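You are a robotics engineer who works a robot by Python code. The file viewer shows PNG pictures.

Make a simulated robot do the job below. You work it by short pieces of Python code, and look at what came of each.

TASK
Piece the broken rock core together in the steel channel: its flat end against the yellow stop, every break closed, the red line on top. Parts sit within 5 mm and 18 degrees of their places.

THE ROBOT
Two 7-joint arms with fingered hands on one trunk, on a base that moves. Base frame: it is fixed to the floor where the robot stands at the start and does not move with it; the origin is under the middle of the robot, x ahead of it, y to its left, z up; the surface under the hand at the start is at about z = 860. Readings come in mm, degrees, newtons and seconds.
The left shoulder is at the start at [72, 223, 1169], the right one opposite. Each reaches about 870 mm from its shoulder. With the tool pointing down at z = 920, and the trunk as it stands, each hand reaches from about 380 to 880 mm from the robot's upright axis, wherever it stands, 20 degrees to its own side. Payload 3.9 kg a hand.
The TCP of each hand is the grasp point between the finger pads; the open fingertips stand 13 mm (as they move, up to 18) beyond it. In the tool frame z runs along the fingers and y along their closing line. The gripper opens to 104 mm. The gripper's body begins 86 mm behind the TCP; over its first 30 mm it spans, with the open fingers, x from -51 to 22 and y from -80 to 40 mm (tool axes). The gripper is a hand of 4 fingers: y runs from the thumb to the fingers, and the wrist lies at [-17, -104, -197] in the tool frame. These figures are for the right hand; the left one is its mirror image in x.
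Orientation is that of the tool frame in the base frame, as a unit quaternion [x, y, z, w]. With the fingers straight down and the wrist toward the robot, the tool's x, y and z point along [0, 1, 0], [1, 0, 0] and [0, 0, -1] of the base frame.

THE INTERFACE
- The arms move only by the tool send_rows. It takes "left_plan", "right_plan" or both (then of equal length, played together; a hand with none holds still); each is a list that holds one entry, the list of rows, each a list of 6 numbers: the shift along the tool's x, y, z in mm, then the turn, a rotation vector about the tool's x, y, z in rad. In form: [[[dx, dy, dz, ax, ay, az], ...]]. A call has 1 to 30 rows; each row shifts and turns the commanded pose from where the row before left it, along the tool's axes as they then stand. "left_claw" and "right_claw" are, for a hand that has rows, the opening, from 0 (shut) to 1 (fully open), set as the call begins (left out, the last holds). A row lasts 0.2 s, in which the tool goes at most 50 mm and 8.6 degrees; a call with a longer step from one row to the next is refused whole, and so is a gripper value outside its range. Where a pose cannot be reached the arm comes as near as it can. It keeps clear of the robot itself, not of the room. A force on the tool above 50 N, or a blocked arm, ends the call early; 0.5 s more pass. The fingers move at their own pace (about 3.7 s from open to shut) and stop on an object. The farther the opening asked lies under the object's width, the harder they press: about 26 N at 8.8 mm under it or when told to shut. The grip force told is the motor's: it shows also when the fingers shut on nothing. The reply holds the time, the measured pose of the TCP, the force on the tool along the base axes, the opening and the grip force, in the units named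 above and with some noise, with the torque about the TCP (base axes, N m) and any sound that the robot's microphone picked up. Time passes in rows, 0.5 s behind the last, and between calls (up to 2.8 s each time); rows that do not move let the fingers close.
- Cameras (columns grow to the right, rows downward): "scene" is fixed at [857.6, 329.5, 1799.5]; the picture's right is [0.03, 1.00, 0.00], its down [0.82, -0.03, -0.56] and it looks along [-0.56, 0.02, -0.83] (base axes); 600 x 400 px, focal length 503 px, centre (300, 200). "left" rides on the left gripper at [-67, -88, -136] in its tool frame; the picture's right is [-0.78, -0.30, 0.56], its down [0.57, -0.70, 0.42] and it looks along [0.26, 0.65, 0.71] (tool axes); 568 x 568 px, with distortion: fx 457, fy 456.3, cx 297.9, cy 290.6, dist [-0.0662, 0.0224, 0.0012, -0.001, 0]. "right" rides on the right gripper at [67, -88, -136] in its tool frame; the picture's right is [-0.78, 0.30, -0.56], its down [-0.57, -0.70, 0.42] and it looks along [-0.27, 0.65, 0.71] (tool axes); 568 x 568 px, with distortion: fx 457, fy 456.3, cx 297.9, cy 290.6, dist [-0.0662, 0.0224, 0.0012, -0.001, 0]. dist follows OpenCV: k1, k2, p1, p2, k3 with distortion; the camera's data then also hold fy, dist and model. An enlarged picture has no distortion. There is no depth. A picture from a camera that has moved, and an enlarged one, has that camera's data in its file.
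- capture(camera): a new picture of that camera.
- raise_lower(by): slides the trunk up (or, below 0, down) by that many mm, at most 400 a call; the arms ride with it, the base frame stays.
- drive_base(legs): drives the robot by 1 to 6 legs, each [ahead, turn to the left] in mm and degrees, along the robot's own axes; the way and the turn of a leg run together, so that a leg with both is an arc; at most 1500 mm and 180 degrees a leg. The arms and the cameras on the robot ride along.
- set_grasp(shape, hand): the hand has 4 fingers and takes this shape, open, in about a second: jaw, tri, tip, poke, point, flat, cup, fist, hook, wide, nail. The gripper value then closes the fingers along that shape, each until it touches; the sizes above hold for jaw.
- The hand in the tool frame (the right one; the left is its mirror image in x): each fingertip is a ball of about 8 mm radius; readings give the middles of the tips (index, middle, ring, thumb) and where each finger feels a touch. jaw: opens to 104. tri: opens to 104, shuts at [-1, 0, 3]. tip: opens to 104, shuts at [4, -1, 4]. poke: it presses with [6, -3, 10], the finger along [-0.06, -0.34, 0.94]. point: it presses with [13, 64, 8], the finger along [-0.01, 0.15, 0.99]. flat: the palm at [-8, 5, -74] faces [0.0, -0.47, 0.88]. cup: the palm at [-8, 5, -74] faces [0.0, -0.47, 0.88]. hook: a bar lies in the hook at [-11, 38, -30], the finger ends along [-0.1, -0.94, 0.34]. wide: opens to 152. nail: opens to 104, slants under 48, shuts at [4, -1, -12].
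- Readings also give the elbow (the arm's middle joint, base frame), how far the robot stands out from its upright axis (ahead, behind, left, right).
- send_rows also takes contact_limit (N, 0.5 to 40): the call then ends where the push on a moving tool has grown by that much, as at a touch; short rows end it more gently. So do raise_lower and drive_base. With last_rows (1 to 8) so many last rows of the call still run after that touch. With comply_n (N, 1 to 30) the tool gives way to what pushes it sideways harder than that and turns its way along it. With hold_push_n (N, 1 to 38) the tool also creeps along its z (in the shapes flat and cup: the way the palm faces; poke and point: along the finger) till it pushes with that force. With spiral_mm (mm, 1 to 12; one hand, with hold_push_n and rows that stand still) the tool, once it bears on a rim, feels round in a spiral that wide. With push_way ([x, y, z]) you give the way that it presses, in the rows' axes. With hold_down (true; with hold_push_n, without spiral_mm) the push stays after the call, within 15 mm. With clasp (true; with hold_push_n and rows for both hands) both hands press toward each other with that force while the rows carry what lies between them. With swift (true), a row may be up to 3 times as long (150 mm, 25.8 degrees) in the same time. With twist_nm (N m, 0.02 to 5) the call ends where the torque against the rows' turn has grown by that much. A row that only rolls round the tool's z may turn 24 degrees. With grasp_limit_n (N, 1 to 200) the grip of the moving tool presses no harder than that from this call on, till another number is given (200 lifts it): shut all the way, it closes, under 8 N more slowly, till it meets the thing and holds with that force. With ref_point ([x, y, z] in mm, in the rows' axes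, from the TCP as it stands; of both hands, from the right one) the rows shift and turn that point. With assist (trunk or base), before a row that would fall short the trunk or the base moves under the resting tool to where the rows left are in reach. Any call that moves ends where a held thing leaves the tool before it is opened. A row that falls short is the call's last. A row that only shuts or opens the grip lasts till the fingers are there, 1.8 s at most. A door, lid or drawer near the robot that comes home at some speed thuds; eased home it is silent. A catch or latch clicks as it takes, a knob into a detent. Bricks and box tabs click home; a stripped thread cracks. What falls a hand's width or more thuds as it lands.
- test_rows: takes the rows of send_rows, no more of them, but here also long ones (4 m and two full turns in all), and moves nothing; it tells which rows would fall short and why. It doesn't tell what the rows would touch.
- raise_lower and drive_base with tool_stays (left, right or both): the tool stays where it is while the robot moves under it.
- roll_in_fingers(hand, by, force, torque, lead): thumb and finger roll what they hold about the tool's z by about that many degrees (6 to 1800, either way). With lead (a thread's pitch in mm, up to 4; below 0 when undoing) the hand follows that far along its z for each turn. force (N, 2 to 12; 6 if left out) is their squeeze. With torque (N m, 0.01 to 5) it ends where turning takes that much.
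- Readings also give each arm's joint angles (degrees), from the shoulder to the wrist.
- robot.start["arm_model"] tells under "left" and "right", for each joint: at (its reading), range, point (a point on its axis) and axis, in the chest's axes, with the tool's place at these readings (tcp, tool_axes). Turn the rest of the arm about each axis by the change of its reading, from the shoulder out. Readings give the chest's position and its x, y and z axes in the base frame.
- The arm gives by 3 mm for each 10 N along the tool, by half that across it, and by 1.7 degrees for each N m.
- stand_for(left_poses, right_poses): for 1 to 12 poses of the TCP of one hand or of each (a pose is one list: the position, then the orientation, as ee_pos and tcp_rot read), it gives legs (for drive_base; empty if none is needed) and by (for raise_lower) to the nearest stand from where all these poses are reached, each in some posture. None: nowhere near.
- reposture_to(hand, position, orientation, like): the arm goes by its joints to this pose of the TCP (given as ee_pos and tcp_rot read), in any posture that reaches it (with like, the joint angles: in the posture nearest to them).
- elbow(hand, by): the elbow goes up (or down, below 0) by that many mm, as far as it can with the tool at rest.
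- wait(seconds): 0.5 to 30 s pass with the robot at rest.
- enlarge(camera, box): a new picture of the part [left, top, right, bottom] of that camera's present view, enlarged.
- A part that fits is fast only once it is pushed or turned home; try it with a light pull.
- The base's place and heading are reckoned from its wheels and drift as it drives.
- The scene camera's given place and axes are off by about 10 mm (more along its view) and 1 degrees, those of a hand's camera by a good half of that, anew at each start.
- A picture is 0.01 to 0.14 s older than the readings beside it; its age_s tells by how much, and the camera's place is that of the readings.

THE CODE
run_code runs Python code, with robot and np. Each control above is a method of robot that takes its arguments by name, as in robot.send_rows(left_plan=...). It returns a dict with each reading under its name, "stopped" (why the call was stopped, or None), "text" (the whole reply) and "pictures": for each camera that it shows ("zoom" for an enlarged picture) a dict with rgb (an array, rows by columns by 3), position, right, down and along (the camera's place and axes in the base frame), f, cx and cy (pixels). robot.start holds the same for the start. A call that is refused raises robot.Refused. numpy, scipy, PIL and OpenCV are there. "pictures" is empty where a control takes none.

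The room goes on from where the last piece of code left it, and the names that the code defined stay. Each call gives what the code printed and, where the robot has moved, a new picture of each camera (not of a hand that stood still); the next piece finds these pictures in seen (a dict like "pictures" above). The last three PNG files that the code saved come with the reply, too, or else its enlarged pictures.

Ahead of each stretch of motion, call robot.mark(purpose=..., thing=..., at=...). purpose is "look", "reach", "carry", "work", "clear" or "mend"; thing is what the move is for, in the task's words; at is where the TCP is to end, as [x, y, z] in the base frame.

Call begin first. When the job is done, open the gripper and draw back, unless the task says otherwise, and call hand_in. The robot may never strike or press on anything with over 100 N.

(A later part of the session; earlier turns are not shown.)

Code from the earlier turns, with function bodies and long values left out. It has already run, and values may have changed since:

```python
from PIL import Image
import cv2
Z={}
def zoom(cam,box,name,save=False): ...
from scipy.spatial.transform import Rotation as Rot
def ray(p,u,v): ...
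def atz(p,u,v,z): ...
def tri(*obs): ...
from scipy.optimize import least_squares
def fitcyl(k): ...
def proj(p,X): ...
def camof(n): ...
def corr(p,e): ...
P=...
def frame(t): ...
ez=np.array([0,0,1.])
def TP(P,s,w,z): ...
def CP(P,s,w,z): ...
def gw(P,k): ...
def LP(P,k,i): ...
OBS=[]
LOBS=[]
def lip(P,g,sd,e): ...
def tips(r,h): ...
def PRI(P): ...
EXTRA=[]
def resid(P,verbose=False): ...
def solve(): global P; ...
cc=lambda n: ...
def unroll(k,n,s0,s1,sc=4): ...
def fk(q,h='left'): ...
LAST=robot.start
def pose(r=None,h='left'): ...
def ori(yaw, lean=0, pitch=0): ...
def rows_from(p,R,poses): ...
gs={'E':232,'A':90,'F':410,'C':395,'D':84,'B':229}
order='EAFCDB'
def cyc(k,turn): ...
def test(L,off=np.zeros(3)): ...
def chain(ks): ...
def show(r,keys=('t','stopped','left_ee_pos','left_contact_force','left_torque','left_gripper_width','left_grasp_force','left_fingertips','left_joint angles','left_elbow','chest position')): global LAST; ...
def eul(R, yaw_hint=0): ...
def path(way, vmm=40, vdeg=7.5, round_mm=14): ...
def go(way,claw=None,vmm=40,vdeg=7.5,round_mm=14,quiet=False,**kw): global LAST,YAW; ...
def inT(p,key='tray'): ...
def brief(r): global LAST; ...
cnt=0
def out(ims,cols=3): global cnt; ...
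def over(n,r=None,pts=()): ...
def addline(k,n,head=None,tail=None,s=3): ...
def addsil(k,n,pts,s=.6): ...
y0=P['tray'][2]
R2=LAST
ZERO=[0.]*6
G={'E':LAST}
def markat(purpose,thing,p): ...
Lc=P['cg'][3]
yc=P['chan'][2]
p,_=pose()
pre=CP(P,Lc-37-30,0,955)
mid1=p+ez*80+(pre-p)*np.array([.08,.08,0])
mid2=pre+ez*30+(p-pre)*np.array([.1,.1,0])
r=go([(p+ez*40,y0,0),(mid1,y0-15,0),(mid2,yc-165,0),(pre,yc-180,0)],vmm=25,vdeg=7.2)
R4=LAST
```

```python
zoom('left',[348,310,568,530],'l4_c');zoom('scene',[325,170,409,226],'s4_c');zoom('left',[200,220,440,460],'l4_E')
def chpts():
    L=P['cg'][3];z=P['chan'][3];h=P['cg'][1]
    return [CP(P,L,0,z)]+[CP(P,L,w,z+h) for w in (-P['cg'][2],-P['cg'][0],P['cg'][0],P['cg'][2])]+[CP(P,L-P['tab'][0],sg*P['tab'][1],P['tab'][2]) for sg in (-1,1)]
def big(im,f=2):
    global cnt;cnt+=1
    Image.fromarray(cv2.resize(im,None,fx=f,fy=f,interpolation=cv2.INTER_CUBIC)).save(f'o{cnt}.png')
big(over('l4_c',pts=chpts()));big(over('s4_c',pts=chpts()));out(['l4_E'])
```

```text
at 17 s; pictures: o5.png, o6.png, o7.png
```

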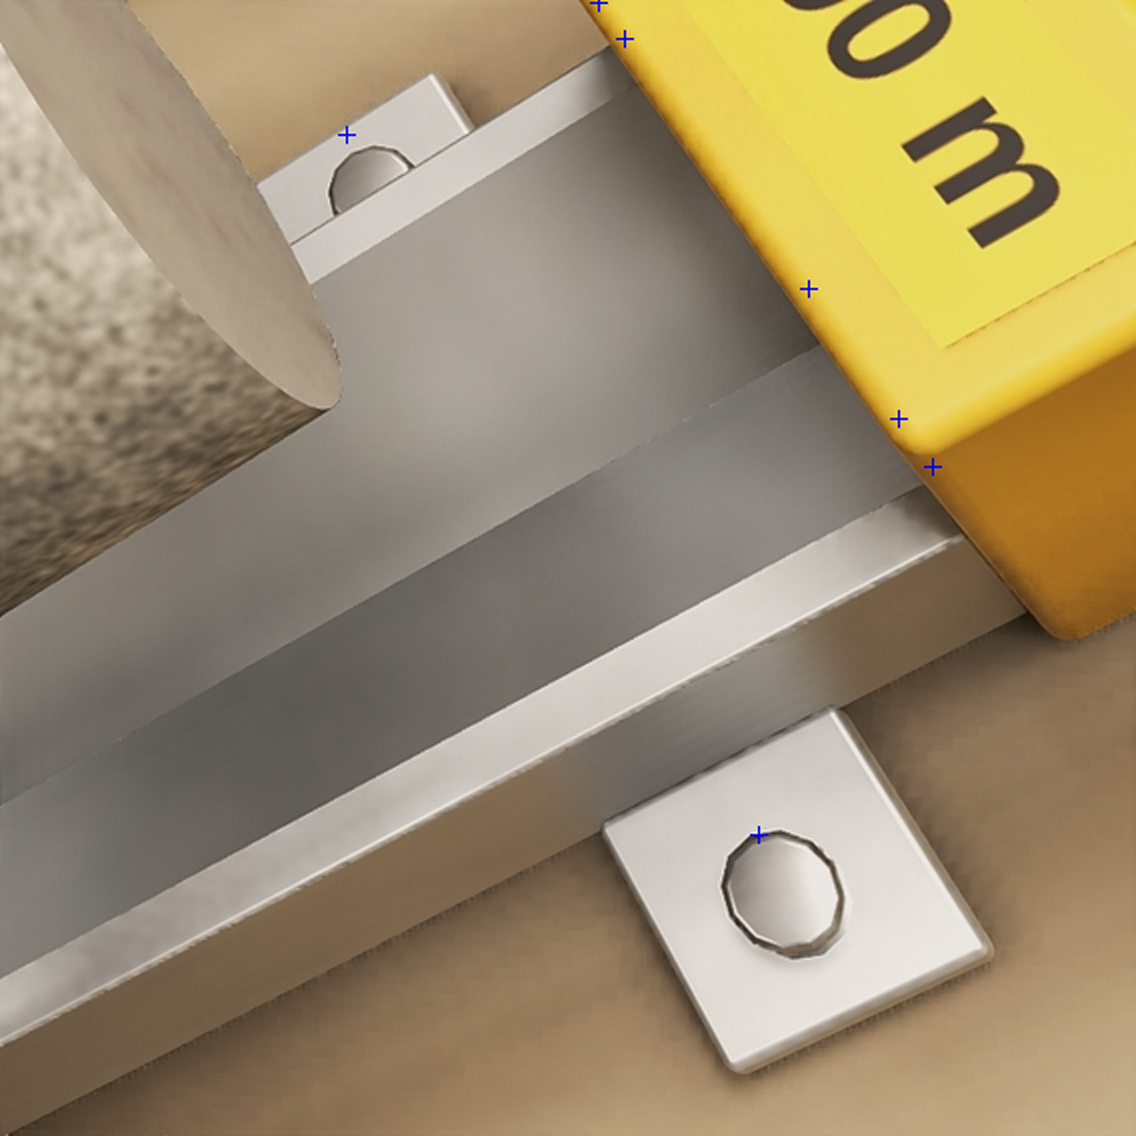

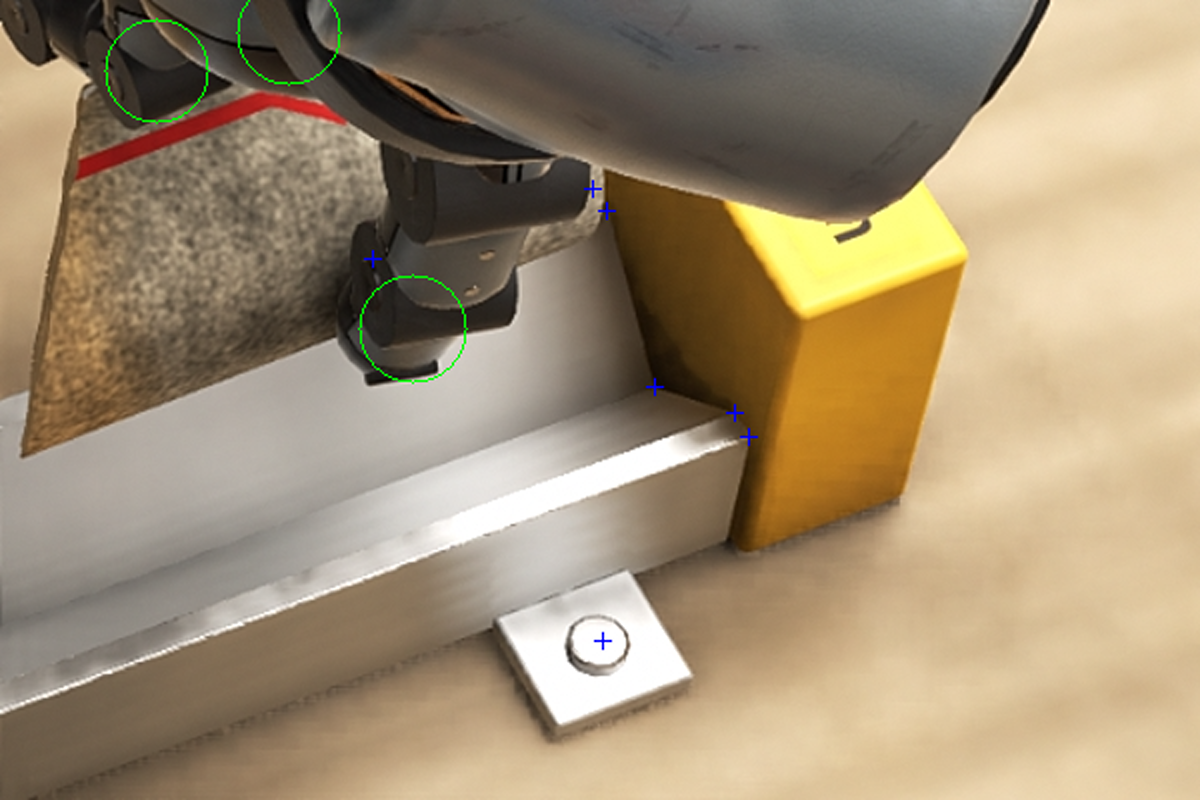

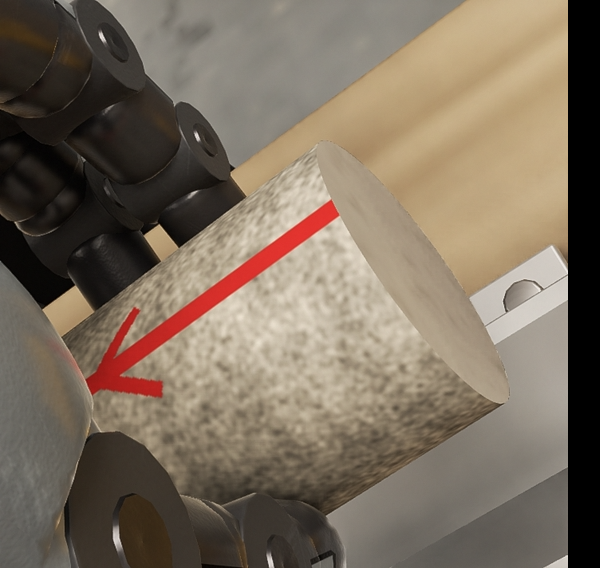

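```python
def chline(n,which,pts,s=.5,f=2):
    def fn(P):
        w={'v':0,'-o':-P['cg'][2],'-i':-P['cg'][0],'+i':P['cg'][0],'+o':P['cg'][2]}[which]
        return CP(P,0,w,P['chan'][3]+(0 if which=='v' else P['cg'][1])),frame(P['chan'])[1],0
    for u,v in pts: LOBS.append((fn,n,(u/f,v/f),s))
chline('l4_c','v',[(818,345),(0,805)]);chline('l4_c','-o',[(606,47),(292,244)]);chline('l4_c','-i',[(635,86),(313,284)])
chline('l4_c','+i',[(920,486),(0,975)]);chline('l4_c','+o',[(960,538),(0,1045)])
chline('s4_c','v',[(0,620)]);chline('s4_c','+o',[(0,714)])
for n,uv,sg in [('l4_c',(782,891),1),('l4_c',(374,192),-1),('s4_c',(598,641),1)]:
    OBS.append((lambda P,sg=sg:CP(P,P['cg'][3]-P['tab'][0],sg*P['tab'][1],P['tab'][2]),n,np.array(uv)/2,2.5))
OBS.append((lambda P:CP(P,P['cg'][3],0,P['chan'][3]),'s4_c',(657/2,388/2),2))
OBS.append((lambda P:CP(P,P['cg'][3],P['cg'][0],P['chan'][3]+P['cg'][1]),'s4_c',(733/2,412/2),2))
OBS.append((lambda P:CP(P,P['cg'][3],P['cg'][2],P['chan'][3]+P['cg'][1]),'s4_c',(748/2,438/2),2))
OBS.append((lambda P,X=tips(R4,'left')[3]:X,'s4_c',(397/2,322/2),5))
EXTRA.append(lambda P:(P['tray'][3]-902.6)/1.0)
solve()
print(inT(pose()[0],'chan'))
# in-hand pose from silhouettes: axis y,z at tool x=0, yaw, pitch; red line roll, end x
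def inhand(n,r,silpts,linepts,end=None):
    p=cc(n);tp,R=pose(r);Rr=P['R'][0]
    def tr(uv):
        o,d=ray(p,*uv);return R.inv().apply(o-tp),R.inv().apply(d)
    def res(x):
        M=Rot.from_euler('zy',x[2:4],degrees=True);c=np.array([0,x[0],x[1]]);a=M.apply([1,0,0]);e=[]
        for uv in silpts:
            o,d=tr(uv);m=np.cross(a,d);m/=np.linalg.norm(m);e.append((abs((c-o)@m)-Rr)/.25)
        q=c+M.apply([0,Rr*np.sin(np.radians(x[4])),-Rr*np.cos(np.radians(x[4]))])
        for uv in linepts:
            o,d=tr(uv);m=np.cross(a,d);m/=np.linalg.norm(m);e.append((q-o)@m/.25)
        o,d=tr(end or linepts[0]);e+=list(np.cross(q+a*x[5]-o,d)/.25)
        e+=[x[3]/3]
        return e
    s=least_squares(res,[0,3.5,0,0,0,-37]);print('in hand y,z,yaw,pitch,roll,end x',s.x,'rms',np.sqrt(np.mean(s.fun**2)).round(2));return s.x
inhand('l3_E',G['E'],[(320,141),(65,324),(499,403),(335,505)],[(336,203),(110,358)])
inhand('l4_E',R4,[(318,144),(70,334),(506,403),(335,511)],[(336,207),(120,366)])
```

```text
l1_F (427, 406) [ 3.15 -9.57]
line s_A (181, 163) 0.94
line l_D (294, 84) -1.31
line s_C (478, 200) -1.31
line s_F (485, 203) -0.91
line l1_F (100, 497) -1.09
cs [-7.24 -4.35  1.03 -0.03  0.54  0.48] +- [3.04 2.43 1.48 0.15 0.18 0.1 ]
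cl [ 1.83 -2.41  1.58 -0.36 -0.64 -0.23] +- [0.51 0.46 0.58 0.08 0.09 0.1 ]
cr [ 3.53 -0.48 -0.09  0.08  0.18  0.1 ] +- [1.93 1.83 3.34 0.41 0.41 0.29]
tray [536.42 318.86  21.84 902.42] +- [0.55 0.47 0.11 0.63]
tg [ 48.09  23.45 889.99 478.2 ] +- [0.11 0.23 0.89 1.13]
R [23.61] +- [0.09]
chan [411.17  -0.66  20.81 870.17] +- [1.   1.35 0.11 2.03]
cg [ 20.83  20.45  25.68 549.02] +- [0.26 0.63 0.26 1.3 ]
tab [ 29.48  37.73 867.88] +- [0.47 0.41 1.79]
pA [-29.7   39.51 135.88] +- [0.67 0.41 0.46]
pB [  0.77 197.84 280.14] +- [0.7  0.51 0.73]
pC [-30.03 431.2  340.77] +- [1.59 1.04 0.87]
pD [ -0.99 113.38  40.77] +- [0.64 0.42 0.39]
pE [ -0.16 271.03 195.14] +- [0.6  0.65 0.48]
pF [  0.65 366.73 439.65] +- [0.75 0.71 0.98]
[484.17  -7.66 954.4 ]
in hand y,z,yaw,pitch,roll,end x [ -2.16   1.04  -1.31   1.89   0.7  -36.51] rms 0.38
in hand y,z,yaw,pitch,roll,end x [ -0.65   2.61  -0.97  -1.32  -0.17 -36.66] rms 0.18
at 17 s; pictures: none, as the robot has not moved
```

```python
Lc=P['cg'][3];yc=P['chan'][2];y0=P['tray'][2]
markat('carry','grey core piece with the flat end',CP(P,Lc-36.7,0,907))
r=go([(CP(P,Lc-36.7-8,-.3,913),yc-181,0)],vmm=18)
def creep(vec,step=3,**kw):
    p,R=pose();n=max(1,int(np.ceil(np.linalg.norm(vec)/step)));d=R.inv().apply(np.array(vec)/n)
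    r=robot.send_rows(left_plan=[[[float(v) for v in d]+[0.,0.,0.]]*n],**kw);print('stopped:',r['stopped']);brief(r);return r
r=creep([0,0,-9],step=1.5,contact_limit=2.5)
```

```text
t: 17.9
left_ee_pos: [233.1, 470.3, 913.3]
left_contact_force: [0.4, 0.1, -4.0]
left_torque: [-0.02, 0.0, 0.02]
left_gripper_width: 38.0
left_grasp_force: 20.5
left_fingertips: [[-9.6, 27.6, 4.0], [11.5, 29.1, 4.3], [30.4, -4.1, -64.2], [-1.5, -29.0, 2.2]]
left_touch: [[-8.5, 23.7, 3.8], [11.1, 23.3, 3.0], -, [-1.6, -24.2, 3.4]]
left_joint angles: [-16.3, 66.2, -18.4, 101.5, 77.8, -94.9, -148.9]
left joints allow a turn about the tool's z of: [60.0, -200.0]
chest position: [1.2, 1.9, 1419.3]
  ori [-160.05   -0.04   -0.25] tray [ 253.42 -225.2   913.3 ] chan [503.5    0.87 913.3 ] 

stopped: stopped in row 6 (left hand): the force on the tool changed by as much as was asked; the commanded pose now lies on the row's line, as far along as the tool got
t: 19.8
left_ee_pos: [233.2, 469.0, 906.7]
left_contact_force: [1.3, 0.9, -1.0]
left_torque: [0.01, -0.01, 0.05]
left_gripper_width: 38.6
left_grasp_force: 20.7
left_fingertips: [[-9.6, 27.6, 4.0], [11.5, 29.1, 4.3], [30.4, -4.1, -64.2], [0.1, -28.7, 3.2]]
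left_touch: [[-8.8, 22.7, 4.4], [10.9, 23.6, 3.9], -, [-0.2, -24.8, 2.7]]
left_joint angles: [-15.6, 65.4, -19.3, 100.5, 77.1, -94.5, -149.1]
left joints allow a turn about the tool's z of: [110.0, -200.0]
chest position: [1.5, 2.2, 1419.3]
stopped in row 6 (left hand): the force on the tool changed by as much as was asked; the commanded pose now lies on the row's line, as far along as the tool got
  ori [-160.05    0.03   -0.16] tray [ 252.17 -225.59  906.7 ] chan [502.25   0.5  906.7 ]
at 20 s; pictures: scene, left
```

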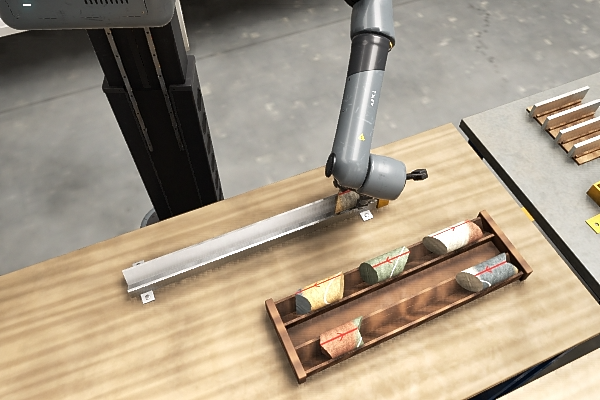

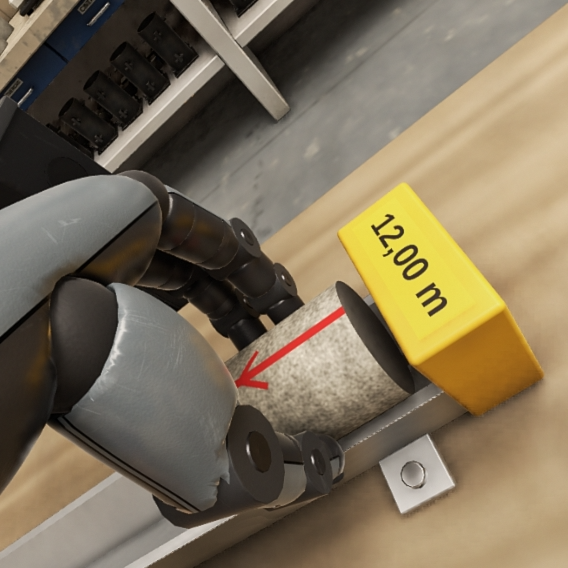

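```python
oc,ac,nc=frame(P['chan'])
markat('work','grey core piece, flat end against the yellow stop',CP(P,Lc-36.7,1,906.5))
r=creep(ac*15+nc*.7,step=2,contact_limit=6)
zoom('left',[260,220,480,440],'l5');zoom('scene',[315,170,399,226],'s5');out(['l5','s5'])
```

```text
stopped: stopped in row 8 (left hand): the force on the tool changed by as much as was asked; the commanded pose now lies on the row's line, as far along as the tool got
t: 22.0
left_ee_pos: [230.7, 478.8, 907.1]
left_contact_force: [1.5, -1.7, -3.5]
left_torque: [-0.02, -0.03, 0.04]
left_gripper_width: 38.6
left_grasp_force: 21.1
left_fingertips: [[-9.6, 27.6, 4.0], [11.6, 29.0, 3.9], [30.4, -4.1, -64.2], [1.7, -28.6, 3.3]]
left_touch: [[-8.7, 22.7, 3.5], [10.8, 24.1, 4.3], -, [1.8, -23.7, 2.9]]
left_joint angles: [-16.0, 65.9, -18.7, 99.3, 77.8, -94.2, -150.7]
left joints allow a turn about the tool's z of: [110.0, -200.0]
chest position: [1.3, 1.5, 1419.3]
stopped in row 8 (left hand): the force on the tool changed by as much as was asked; the commanded pose now lies on the row's line, as far along as the tool got
  ori [-159.8    -0.03    0.16] tray [ 262.2  -224.26  907.1 ] chan [512.3    1.64 907.1 ]
at 22 s; pictures: scene, left, o8.png
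```

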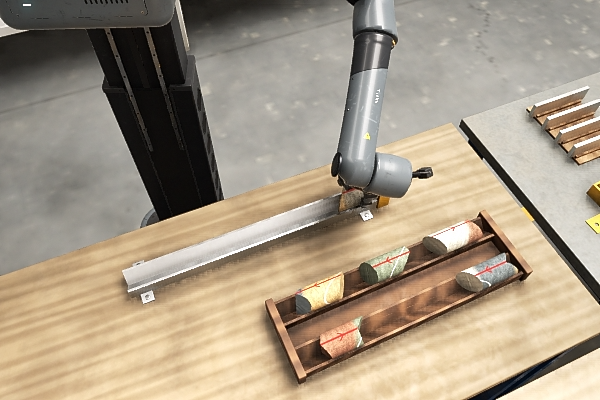

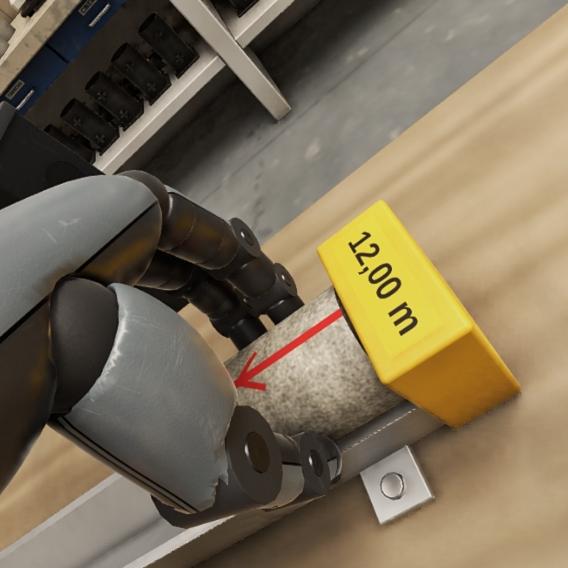

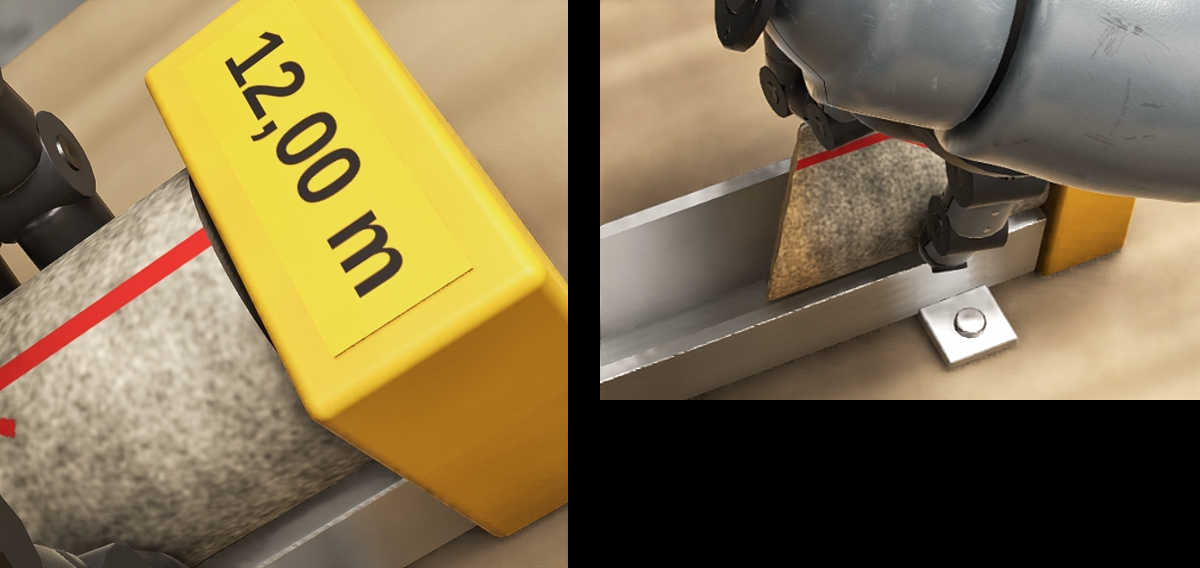

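```python
def gpose(k,lean,zt,back=0,dw=0):
    c=TP(P,gs[k],gw(P,k)+dw,P['tray'][3]);R=ori(P['tray'][2],lean)
    return c-R.apply([0,0,zt+back])
p,_=pose()
markat('clear','grey core piece',p+ez*70)
r=robot.send_rows(left_plan=[[ZERO]],left_claw=0.73);brief(r)
markat('reach','yellow core piece',gpose('A',-16,7.5))
p,_=pose();pre=gpose('A',-16,7.5,70)
top=1000
r=go([(p+ez*50,yc-181,0),(np.r_[(p+(pre-p)*.08)[:2],top],yc-168,0),(np.r_[(p+(pre-p)*.92)[:2],top],y0-15,-14),(pre,y0,-16)],vmm=35,vdeg=7.6)
zoom('scene',[315,165,399,221],'s6');zoom('left',[250,280,530,560],'l6');out([over('s6'),over('l6',pts=[LP(P,'A',0),LP(P,'A',1)])]);R6=LAST
```

```text
t: 23.3
left_ee_pos: [228.0, 480.4, 906.2]
left_contact_force: [-0.7, 0.0, -0.2]
left_mean force: [0.58, -1.02, -0.48]
left_torque: [0.04, 0.0, 0.0]
left_gripper_width: 76.7
left_grasp_force: 0.1
left_fingertips: [[-10.9, 45.9, 3.5], [11.3, 45.7, 4.3], [29.8, -6.4, -55.0], [0.0, -46.8, 3.2]]
left_joint angles: [-16.0, 66.1, -19.1, 99.5, 77.1, -94.1, -150.7]
left joints allow a turn about the tool's z of: [110.0, -200.0]
chest position: [0.8, 1.6, 1419.3]
  ori [-160.37    0.08   -0.48] tray [ 264.69 -226.17  906.2 ] chan [514.76  -0.31 906.2 ] 

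t: 29.4
left_ee_pos: [437.8, 377.3, 977.5]
left_contact_force: [-1.1, 0.2, 0.7]
left_torque: [-0.01, -0.01, 0.0]
left_gripper_width: 76.9
left_grasp_force: 0.1
left_fingertips: [[-10.9, 45.9, 3.5], [11.3, 45.7, 4.3], [30.4, -6.5, -54.1], [0.0, -46.8, 3.2]]
left_joint angles: [-27.1, 1.2, 1.5, 115.6, -13.7, -38.8, 22.1]
left joints allow a turn about the tool's z of: [70.0, -10.0]
chest position: [0.6, 1.7, 1419.7]
  ori [ 22.19 -16.26  -0.29] tray [ 90.93 -69.79 977.5 ] chan [343.85 159.17 977.5 ]
at 29 s; pictures: scene, left, o9.png
```

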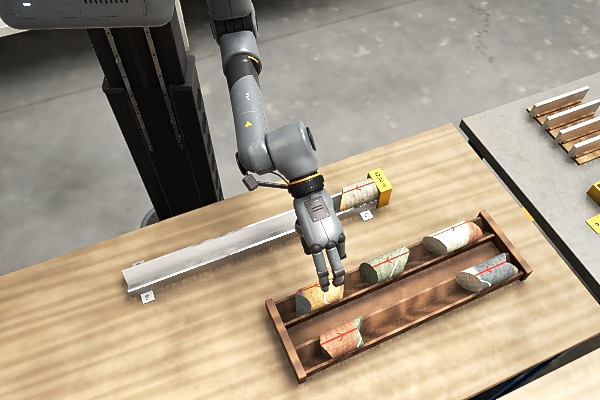

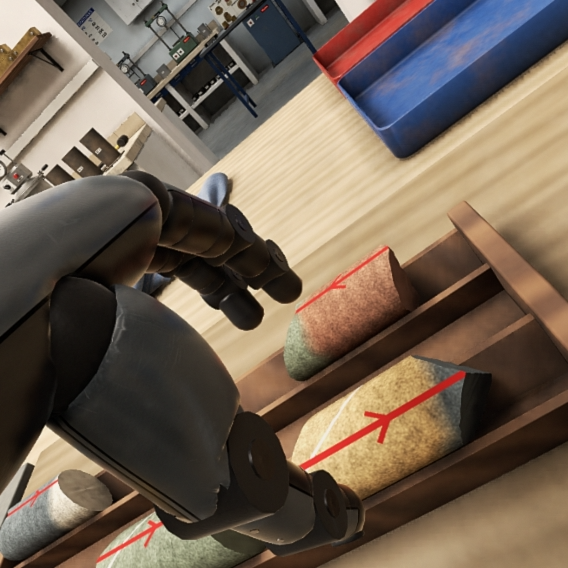

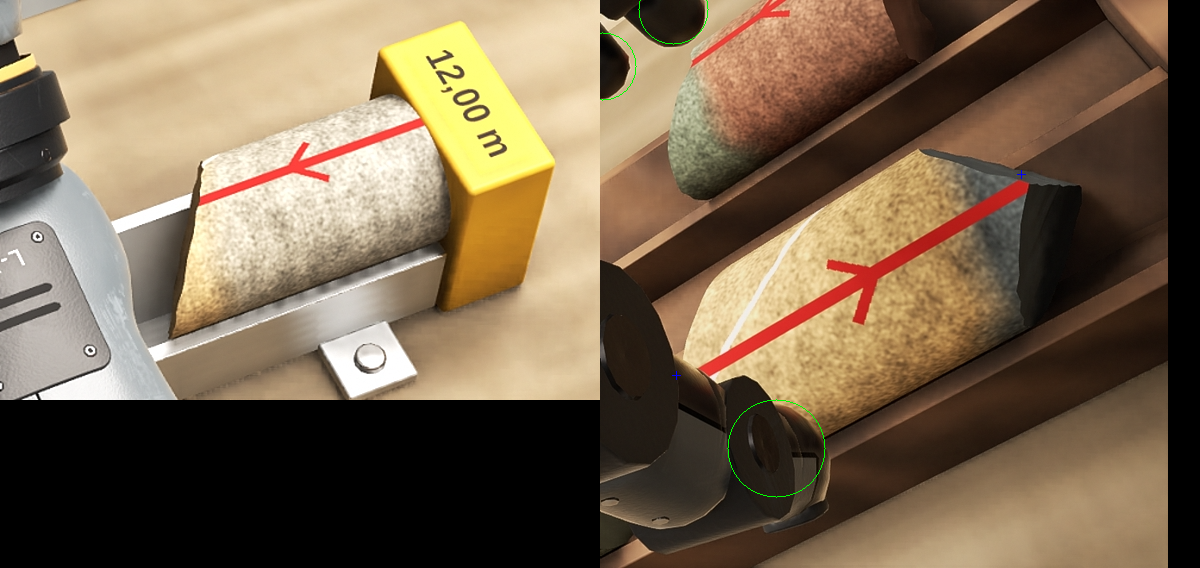

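```python
zoom('scene',[285,245,381,309],'s6h')
addline('A','l6',(426,187),None);addsil('A','l6',[(320,150),(130,266),(428,327),(232,430)]);addline('D','l6',(92,66));addsil('D','l6',[(108,199),(315,66)])
solve()
out([over('s6h'),over('l6',pts=[LP(P,'A',0),LP(P,'A',1),LP(P,'D',0)])])
def oncyl(n,uv,key='chan',w=0,z=None):
    o,d=ray(cc(n),*uv);O,a,nn=frame(P[key]);z=z or P['tray'][3];R=P['R'][0]
    o2=np.array([(o-O)@nn-w,o[2]-z]);d2=np.array([d@nn,d[2]]);A=d2@d2;B=o2@d2;C=o2@o2-R*R
    t=(-B-np.sqrt(B*B-A*C))/A;q=o2+t*d2;return np.array([(o+t*d-O)@a,np.degrees(np.arctan2(q[0],q[1]))])
print(oncyl('s6',(424,121)),oncyl('s6',(199,201)))
print(robot.test_rows(left_plan=[rows_from(*pose(),[(gpose('A',-16,7.5),ori(y0,-16))]+cyc('A',0)[2:]+cyc('F',0))])['text'])
```

```text
l_A (426, 58) [2.81 2.36]
l1_F (427, 406) [  6.18 -11.78]
l2_E (331, 194) [-0.37  5.87]
l6 (426, 187) [-1.9  -7.28]
l6 (92, 66) [ 0.74 -6.12]
line l_D (294, 84) -1.42
line s_C (478, 200) -1.39
line s_F (485, 203) -1.06
line l1_F (100, 497) -1.34
line l6 (320, 150) -1.21
line l6 (130, 266) -1.13
line l6 (428, 327) 1.11
cs [-8.35 -2.77 -0.42  0.07  0.63  0.7 ] +- [3.05 2.41 1.46 0.15 0.18 0.1 ]
cl [ 1.87 -2.75  1.97 -0.47 -0.43 -0.04] +- [0.53 0.48 0.6  0.08 0.08 0.1 ]
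cr [ 3.53 -0.63 -1.05 -0.    0.18 -0.05] +- [1.94 1.83 3.34 0.4  0.41 0.29]
tray [535.84 318.07  21.59 900.2 ] +- [0.54 0.46 0.11 0.66]
tg [ 48.31  23.51 887.9  479.69] +- [0.11 0.23 0.93 1.14]
R [23.73] +- [0.09]
chan [409.79  -1.37  20.58 870.16] +- [1.01 1.32 0.11 2.05]
cg [ 20.81  20.45  25.67 549.75] +- [0.26 0.63 0.26 1.28]
tab [ 29.6   37.65 867.73] +- [0.47 0.4  1.8 ]
pA [-29.25  39.56 136.21] +- [0.64 0.42 0.45]
pB [  1.2  198.45 281.12] +- [0.71 0.52 0.74]
pC [-29.88 432.68 341.96] +- [1.58 1.04 0.87]
pD [ -1.   113.8   40.92] +- [0.64 0.43 0.39]
pE [  0.21 272.08 195.82] +- [0.62 0.65 0.48]
pF [  0.55 368.16 441.09] +- [0.76 0.73 0.99]
[552.17  -4.4 ] [476.27  -4.85]
every row is in reach
left fingertips at the last pose, as now bent (base frame): [[336.0, 330.0, 992.0], [329.0, 351.0, 992.0], [273.0, 350.0, 1050.0], [245.0, 309.0, 993.0]]
at 29 s; pictures: scene, o10.png
```

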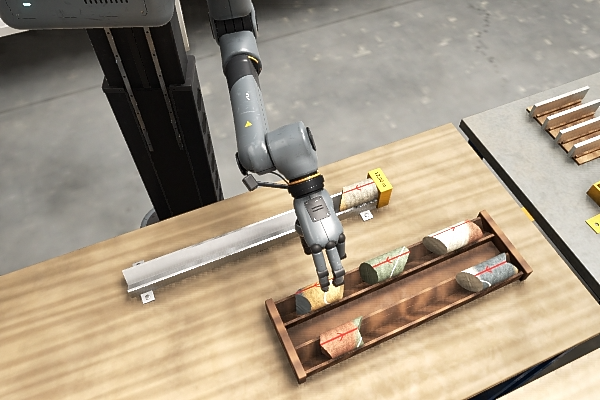

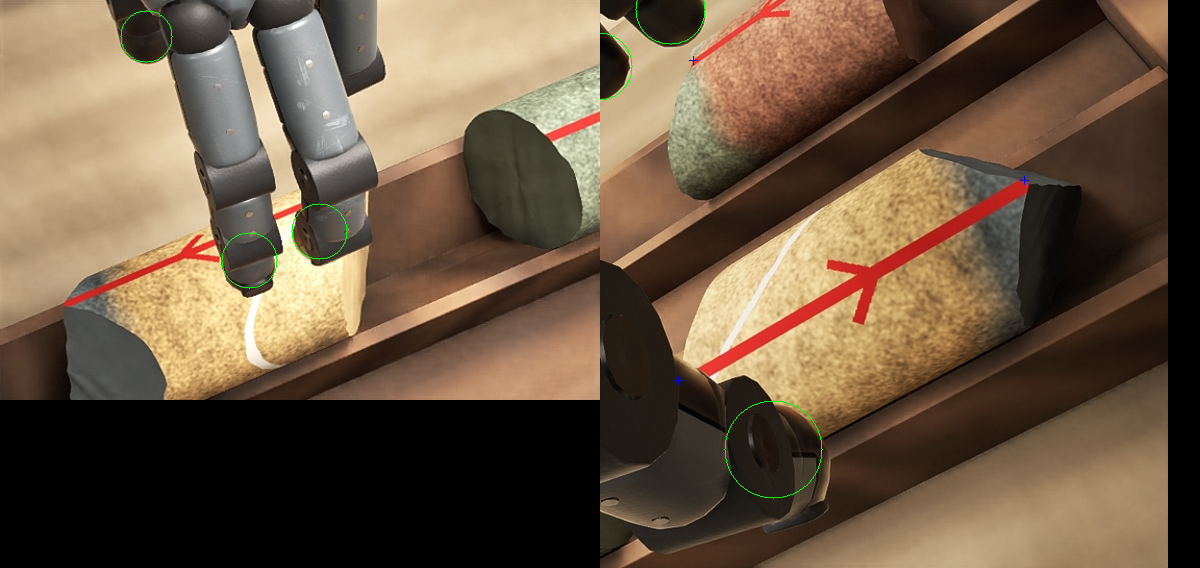

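```python
import re
def viewof(n):
    m=re.match(r'l(\d*)',n)
    return 'v'+(m.group(1) or '0') if m and not n.endswith('tip') else None
Z['l2_tip']=Z['l2_E']
OBS[:]=[(f,'l2_tip',uv,s) if n=='l2_E' and s==4 else (f,n,uv,s) for f,n,uv,s in OBS]
def resid(P,verbose=False):
    C={}
    def cam(n):
        if n not in C: C[n]=corr(Z[n],P[camof(n)]+P.get(viewof(n),0))
        return C[n]
    r=[PRI(P)]+[np.atleast_1d(f(P)) for f in EXTRA]+[P[k]/[1.1,1.1,1.1,.2,.2,.2] for k in P if k[0]=='v']
    for f,n,uv,s in OBS:
        e=(proj(cam(n),f(P))[0]-uv);r.append(e/s)
        if verbose and np.abs(e/s).max()>1.8: print(n,uv,e)
    for f,n,uv,s in LOBS:
        c,a,R=f(P);o,d=ray(cam(n),*uv);m=np.cross(a,d);m/=np.linalg.norm(m);e=(c-o)@m
        e=abs(e)-R if R else e
        r.append([e/s])
        if verbose and abs(e/s)>1.8: print('line',n,uv,round(e,2))
    return np.concatenate(r)
for v in '01246': P['v'+v]=np.zeros(6)
for X,uv in zip(tips(R6,'left')[[0,3]],[(250,263),(146,36)]): OBS.append((lambda P,X=X:X,'s6h',uv,5))
P['zc']=np.array([903.])
for uv in [(203,160),(385,95),(175,335),(440,240)]: LOBS.append((lambda P:(CP(P,0,0,P['zc'][0]),frame(P['chan'])[1],P['R'][0]),'s6',uv,.5))
EXTRA.append(lambda P:(P['zc'][0]-902.5)/1.2)
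solve()
for n in ('l_A','l1_E','l2_E','l4_c','l6'):
    p=Z[n];e=np.c_[p['right'],p['down'],p['along']]@P[viewof(n)][:3];print(n,inT(e)-inT(np.zeros(3)))
print(oncyl('s6',(424,121),z=P['zc'][0]),oncyl('s6',(199,201),z=P['zc'][0]))
```

```text
l_A (426, 58) [2.78 1.57]
line s_A (181, 163) 0.93
line l_D (294, 84) -1.2
line s_C (478, 200) -1.33
line s_F (485, 203) -1.02
cs [-6.6  -2.16  0.4   0.13  0.51  0.65] +- [3.07 2.65 1.66 0.17 0.19 0.13]
cl [ 1.14 -1.67  1.78 -0.16 -0.41 -0.15] +- [0.96 0.91 0.92 0.23 0.24 0.16]
cr [ 3.54 -0.66 -1.44 -0.02  0.17 -0.07] +- [1.94 1.84 3.42 0.41 0.41 0.29]
tray [535.88 318.24  21.7  902.13] +- [0.62 0.6  0.14 0.76]
tg [ 48.19  23.48 889.9  478.14] +- [0.13 0.23 0.99 1.24]
R [23.6] +- [0.09]
chan [409.28  -1.57  20.67 869.67] +- [1.35 1.19 0.14 1.3 ]
cg [ 20.91  20.43  25.79 549.79] +- [0.24 0.62 0.24 1.16]
tab [ 29.66  37.85 867.49] +- [0.45 0.37 1.28]
pA [-29.73  39.62 136.15] +- [0.67 0.43 0.52]
pB [  0.88 198.15 280.37] +- [0.71 0.59 0.79]
pC [-29.96 431.43 341.  ] +- [1.59 1.13 0.94]
pD [ -0.84 113.58  40.85] +- [0.65 0.45 0.39]
pE [ -0.25 270.96 195.47] +- [0.61 0.72 0.54]
pF [  0.51 366.85 439.73] +- [0.72 0.86 1.09]
v0 [ 0.25  0.36 -0.96 -0.03 -0.1  -0.04] +- [0.86 0.83 0.86 0.15 0.16 0.14]
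v1 [ 0.56  0.01 -0.07  0.05  0.11  0.21] +- [0.82 0.79 0.91 0.16 0.17 0.16]
v2 [ 0.01  0.09  0.22  0.   -0.01  0.01] +- [0.73 0.76 1.   0.18 0.19 0.19]
v4 [ 0.05 -0.54  0.15  0.03 -0.04 -0.12] +- [0.94 0.93 1.02 0.18 0.18 0.18]
v6 [-0.26 -1.49  0.7   0.05  0.03 -0.05] +- [0.83 0.93 1.01 0.17 0.17 0.18]
zc [902.75] +- [1.07]
l_A [ 0.13 -0.97  0.4 ]
l1_E [-0.45 -0.22 -0.26]
l2_E [ 0.1   0.08 -0.2 ]
l4_c [ 0.32 -0.45  0.1 ]
l6 [-0.45  1.44  0.71]
[550.86   0.31] [475.23  -0.14]
at 29 s; pictures: none, as the robot has not moved
```

```python
Lc=P['cg'][3];yc=P['chan'][2];y0=P['tray'][2];oc,ac,nc=frame(P['chan'])
r=go([(gpose('A',-16,7.0,dw=-.7),y0,-16)],vmm=20)
zoom('left',[200,190,460,450],'l7')
r=robot.send_rows(left_plan=[[ZERO,ZERO]],left_claw=0.3);brief(r);G['A']=r
zoom('left',[200,190,460,450],'l8');zoom('scene',[275,258,371,322],'s8')
out([over('l8',pts=[LP(P,'A',0)]),over('s8',pts=[LP(P,'A',0)])])
```

```text
t: 30.8
left_ee_pos: [456.0, 383.5, 908.2]
left_contact_force: [-1.0, -0.1, -1.0]
left_torque: [-0.02, 0.0, -0.02]
left_gripper_width: 76.9
left_grasp_force: 0.0
left_fingertips: [[-10.9, 45.9, 3.5], [11.3, 45.7, 4.3], [30.4, -6.5, -54.1], [0.0, -46.8, 3.2]]
left_joint angles: [-22.8, 10.6, -2.9, 98.6, -22.5, -29.1, 41.3]
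left joints allow a turn about the tool's z of: [340.0, -20.0]
chest position: [0.8, -0.2, 1420.6]
  ori [ 21.64 -15.64   0.07] tray [ 90.16 -50.1  908.2 ] chan [343.78 179.65 908.2 ] 

t: 32.5
left_ee_pos: [456.6, 382.7, 910.2]
left_contact_force: [2.6, 0.5, 2.6]
left_mean force: [1.28, 0.29, 0.98]
left_torque: [-0.03, -0.04, 0.04]
left_gripper_width: 36.9
left_grasp_force: 21.1
left_fingertips: [[-8.8, 28.2, 4.3], [10.9, 27.2, 4.1], [30.5, -6.3, -62.6], [-0.2, -29.4, 2.8]]
left_touch: [[-8.8, 22.6, 5.2], [10.7, 22.4, 5.0], -, [0.3, -22.8, 3.8]]
left_joint angles: [-22.8, 10.6, -2.8, 98.8, -22.4, -29.2, 41.3]
left joints allow a turn about the tool's z of: [340.0, -20.0]
chest position: [1.0, -0.2, 1420.6]
  ori [ 21.58 -15.75   0.14] tray [ 89.2  -49.83 910.2 ] chan [342.82 179.93 910.2 ]
at 32 s; pictures: scene, left, o11.png
```

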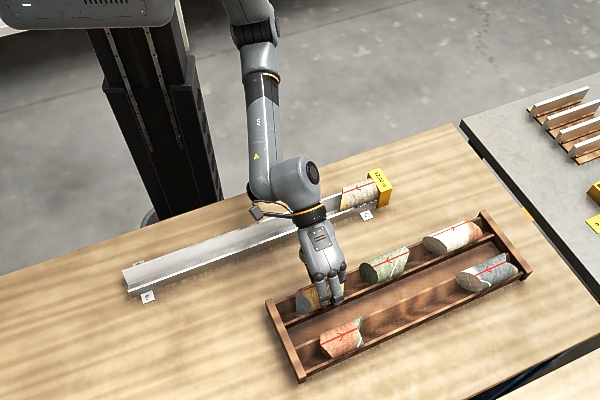

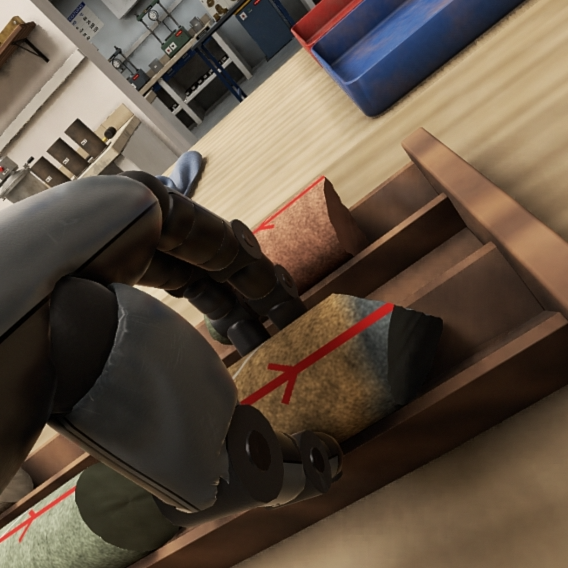

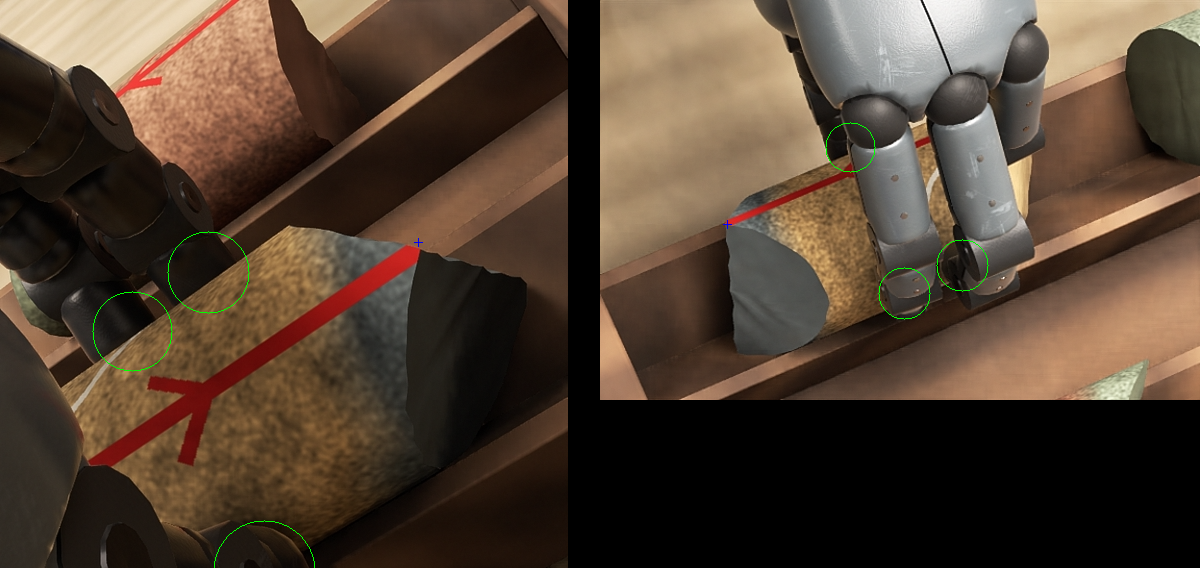

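```python
ih=inhand('l8',G['A'],[(288,228),(170,305),(440,468),(315,540)],[(418,250),(100,460)])
LEN={k:abs(P['p'+k][1]-P['p'+k][2]) for k in order};print(LEN)
HEAD={'E':475.0}
sA=HEAD['E']-(P['pA'][2]-inT(pose()[0])[0]);print('target s',sA)
markat('carry','yellow core piece',CP(P,sA,2,911))
p,_=pose();w0=LAST['left_gripper_width']
r=go([(p+ez*30,y0,-16)],vmm=14)
if r['left_gripper_width']>w0-2 and not r['stopped']:
    pre=CP(P,sA-22,2,942)
    r=go([(p+ez*62,y0,-13),(pre+ez*30,yc,12),(pre,yc,14)],vmm=25,vdeg=5)
zoom('left',[200,190,460,450],'l9');zoom('scene',[280,170,376,234],'s9');R9=LAST
out([over('l9'),over('s9')])
```

```text
in hand y,z,yaw,pitch,roll,end x [ -1.97   6.67  -0.21   1.36 -14.26 -48.44] rms 0.64
{'E': np.float64(75.48852271391385), 'A': np.float64(96.52970164356339), 'F': np.float64(72.87593851421661), 'C': np.float64(90.42548569068072), 'D': np.float64(72.73123830504974), 'B': np.float64(82.216302326419)}
target s 428.05104698415454
t: 33.9
left_ee_pos: [456.4, 382.7, 939.2]
left_contact_force: [0.0, 0.5, -4.9]
left_torque: [-0.01, -0.02, 0.0]
left_gripper_width: 36.9
left_grasp_force: 16.6
left_fingertips: [[-9.0, 27.1, 4.2], [11.2, 27.4, 4.8], [30.3, -4.6, -64.2], [0.6, -30.2, 2.5]]
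left_touch: [[-9.0, 21.8, 5.5], [11.0, 21.9, 4.9], -, [0.0, -25.4, 4.0]]
left_joint angles: [-24.4, 14.3, -4.6, 105.0, -20.3, -33.9, 42.6]
left joints allow a turn about the tool's z of: [340.0, -30.0]
chest position: [-0.7, 0.8, 1420.6]
  ori [ 21.79 -15.95  -0.17] tray [ 89.27 -50.02 939.2 ] chan [342.89 179.74 939.2 ] 

t: 36.8
left_ee_pos: [268.7, 380.6, 941.5]
left_contact_force: [0.7, -0.6, -3.9]
left_torque: [0.0, -0.03, 0.0]
left_gripper_width: 37.4
left_grasp_force: 17.1
left_fingertips: [[-9.0, 27.1, 4.2], [11.2, 27.4, 4.8], [30.3, -4.6, -64.2], [0.6, -30.2, 2.5]]
left_touch: [[-9.7, 21.9, 5.9], [11.0, 21.2, 4.8], -, [-0.1, -25.3, 5.1]]
left_joint angles: [-45.9, 30.3, -2.7, 128.5, 11.9, -59.1, 32.2]
left joints allow a turn about the tool's z of: [230.0, -110.0]
chest position: [-0.7, 0.8, 1420.4]
  ori [20.42 14.    0.21] tray [ 156.71 -225.2   941.5 ] chan [407.19   3.39 941.5 ]
at 37 s; pictures: scene, left, o12.png
```

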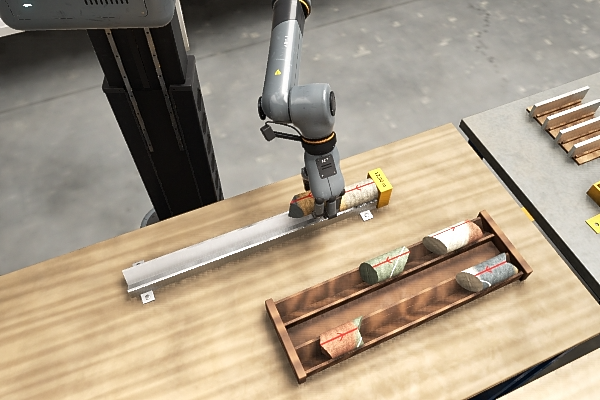

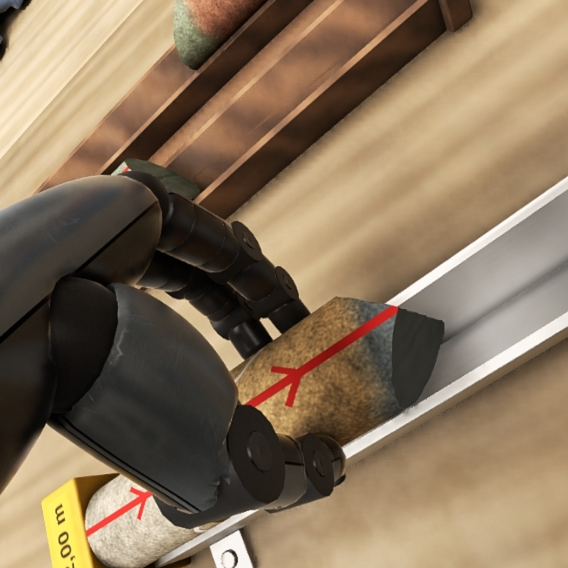

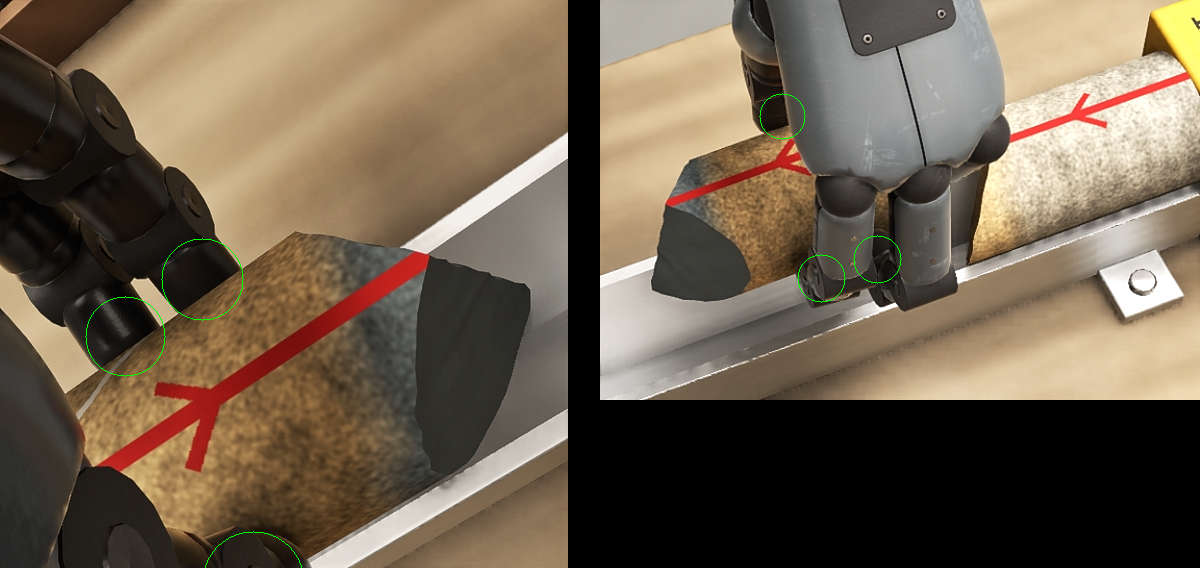

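```python
ih=inhand('l9',R9,[(295,233),(170,318),(448,473),(312,554)],[(428,259),(110,468)])
for uv in [(568,132),(568,158),(568,408),(568,440)]: print(inT(atz(cc('l9'),*uv,890.1),'chan'))
def cpose(s,lean,yt,zt,rev=False,up=0,dw=0):
    R=ori(yc-180*rev,lean);return CP(P,s,dw,P['zc'][0]+up)-R.apply([0,yt,zt])
print(inT(cpose(sA,14,-1.7,9),'chan'))
r=go([(cpose(sA-11,14,-1.7,9,up=6,dw=.3),yc,14)],vmm=15)
r=creep([0,0,-9],step=1.5,contact_limit=2.5)
```

```text
in hand y,z,yaw,pitch,roll,end x [ -3.06   8.42  -0.4    1.68 -14.95 -49.98] rms 0.28
[326.76  26.31 890.1 ]
[329.9   21.66 890.1 ]
[358.24 -20.29 890.1 ]
[361.64 -25.32 890.1 ]
[428.05   3.83 911.07]
t: 38.3
left_ee_pos: [266.0, 389.9, 917.1]
left_contact_force: [0.1, -0.3, -4.7]
left_torque: [-0.01, 0.0, 0.0]
left_gripper_width: 37.4
left_grasp_force: 16.8
left_fingertips: [[-9.0, 27.1, 4.2], [11.2, 27.4, 4.8], [30.3, -4.6, -64.2], [0.6, -30.2, 2.5]]
left_touch: [[-9.3, 22.0, 5.8], [10.8, 22.1, 4.9], -, [0.1, -25.1, 5.3]]
left_joint angles: [-44.8, 29.6, -3.0, 123.6, 11.9, -55.6, 31.6]
left joints allow a turn about the tool's z of: [230.0, -120.0]
chest position: [-0.7, 0.8, 1420.4]
  ori [20.84 13.93  0.17] tray [ 166.35 -224.27  917.1 ] chan [416.84   4.14 917.1 ] 

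stopped: stopped in row 6 (left hand): the force on the tool changed by as much as was asked; the commanded pose now lies on the row's line, as far along as the tool got
t: 40.1
left_ee_pos: [266.5, 390.9, 910.3]
left_contact_force: [0.4, 0.1, -3.5]
left_torque: [0.0, -0.04, 0.02]
left_gripper_width: 37.3
left_grasp_force: 17.9
left_fingertips: [[-9.0, 27.1, 4.2], [11.2, 27.4, 4.8], [30.3, -4.6, -64.2], [0.6, -30.2, 2.5]]
left_touch: [[-9.5, 22.3, 5.1], [11.4, 21.7, 5.7], -, [0.6, -24.8, 3.9]]
left_joint angles: [-44.3, 29.4, -3.4, 122.4, 11.7, -54.8, 31.4]
left joints allow a turn about the tool's z of: [230.0, -120.0]
chest position: [-0.7, 0.9, 1420.4]
stopped in row 6 (left hand): the force on the tool changed by as much as was asked; the commanded pose now lies on the row's line, as far along as the tool got
  ori [20.84 13.93  0.17] tray [ 167.1  -223.44  910.3 ] chan [417.6    4.96 910.3 ]
at 40 s; pictures: scene, left
```

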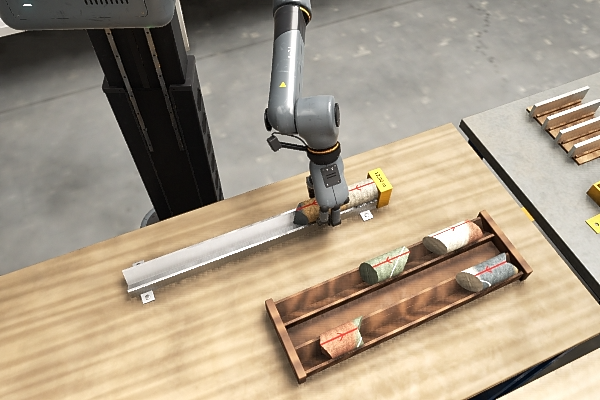

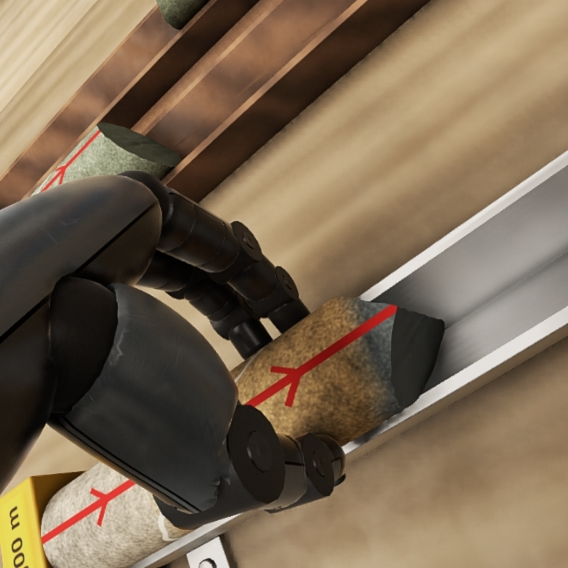

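```python
markat('work','yellow core piece, closing the break',cpose(sA,14,-1.7,9))
r=creep(ac*15,step=1.5,contact_limit=4.5)
zoom('left',[0,368,200,568],'l10');zoom('scene',[288,168,384,232],'s10');out(['l10','s10'])
```

```text
stopped: None
t: 42.5
left_ee_pos: [261.2, 402.9, 910.9]
left_contact_force: [0.6, -4.1, -5.8]
left_torque: [-0.03, -0.01, -0.01]
left_gripper_width: 37.2
left_grasp_force: 19.6
left_fingertips: [[-9.0, 27.1, 4.2], [11.2, 27.4, 4.8], [30.3, -4.6, -64.2], [0.6, -30.2, 2.5]]
left_touch: [[-9.2, 22.3, 5.7], [10.5, 22.2, 5.0], -, [-0.2, -24.0, 4.6]]
left_joint angles: [-45.2, 30.5, -1.7, 121.9, 14.2, -53.5, 30.2]
left joints allow a turn about the tool's z of: [230.0, -120.0]
chest position: [1.1, -0.1, 1418.8]
  ori [20.75 14.02  0.09] tray [ 180.21 -223.92  910.9 ] chan [430.7    4.24 910.9 ]
at 42 s; pictures: scene, left, o13.png
```

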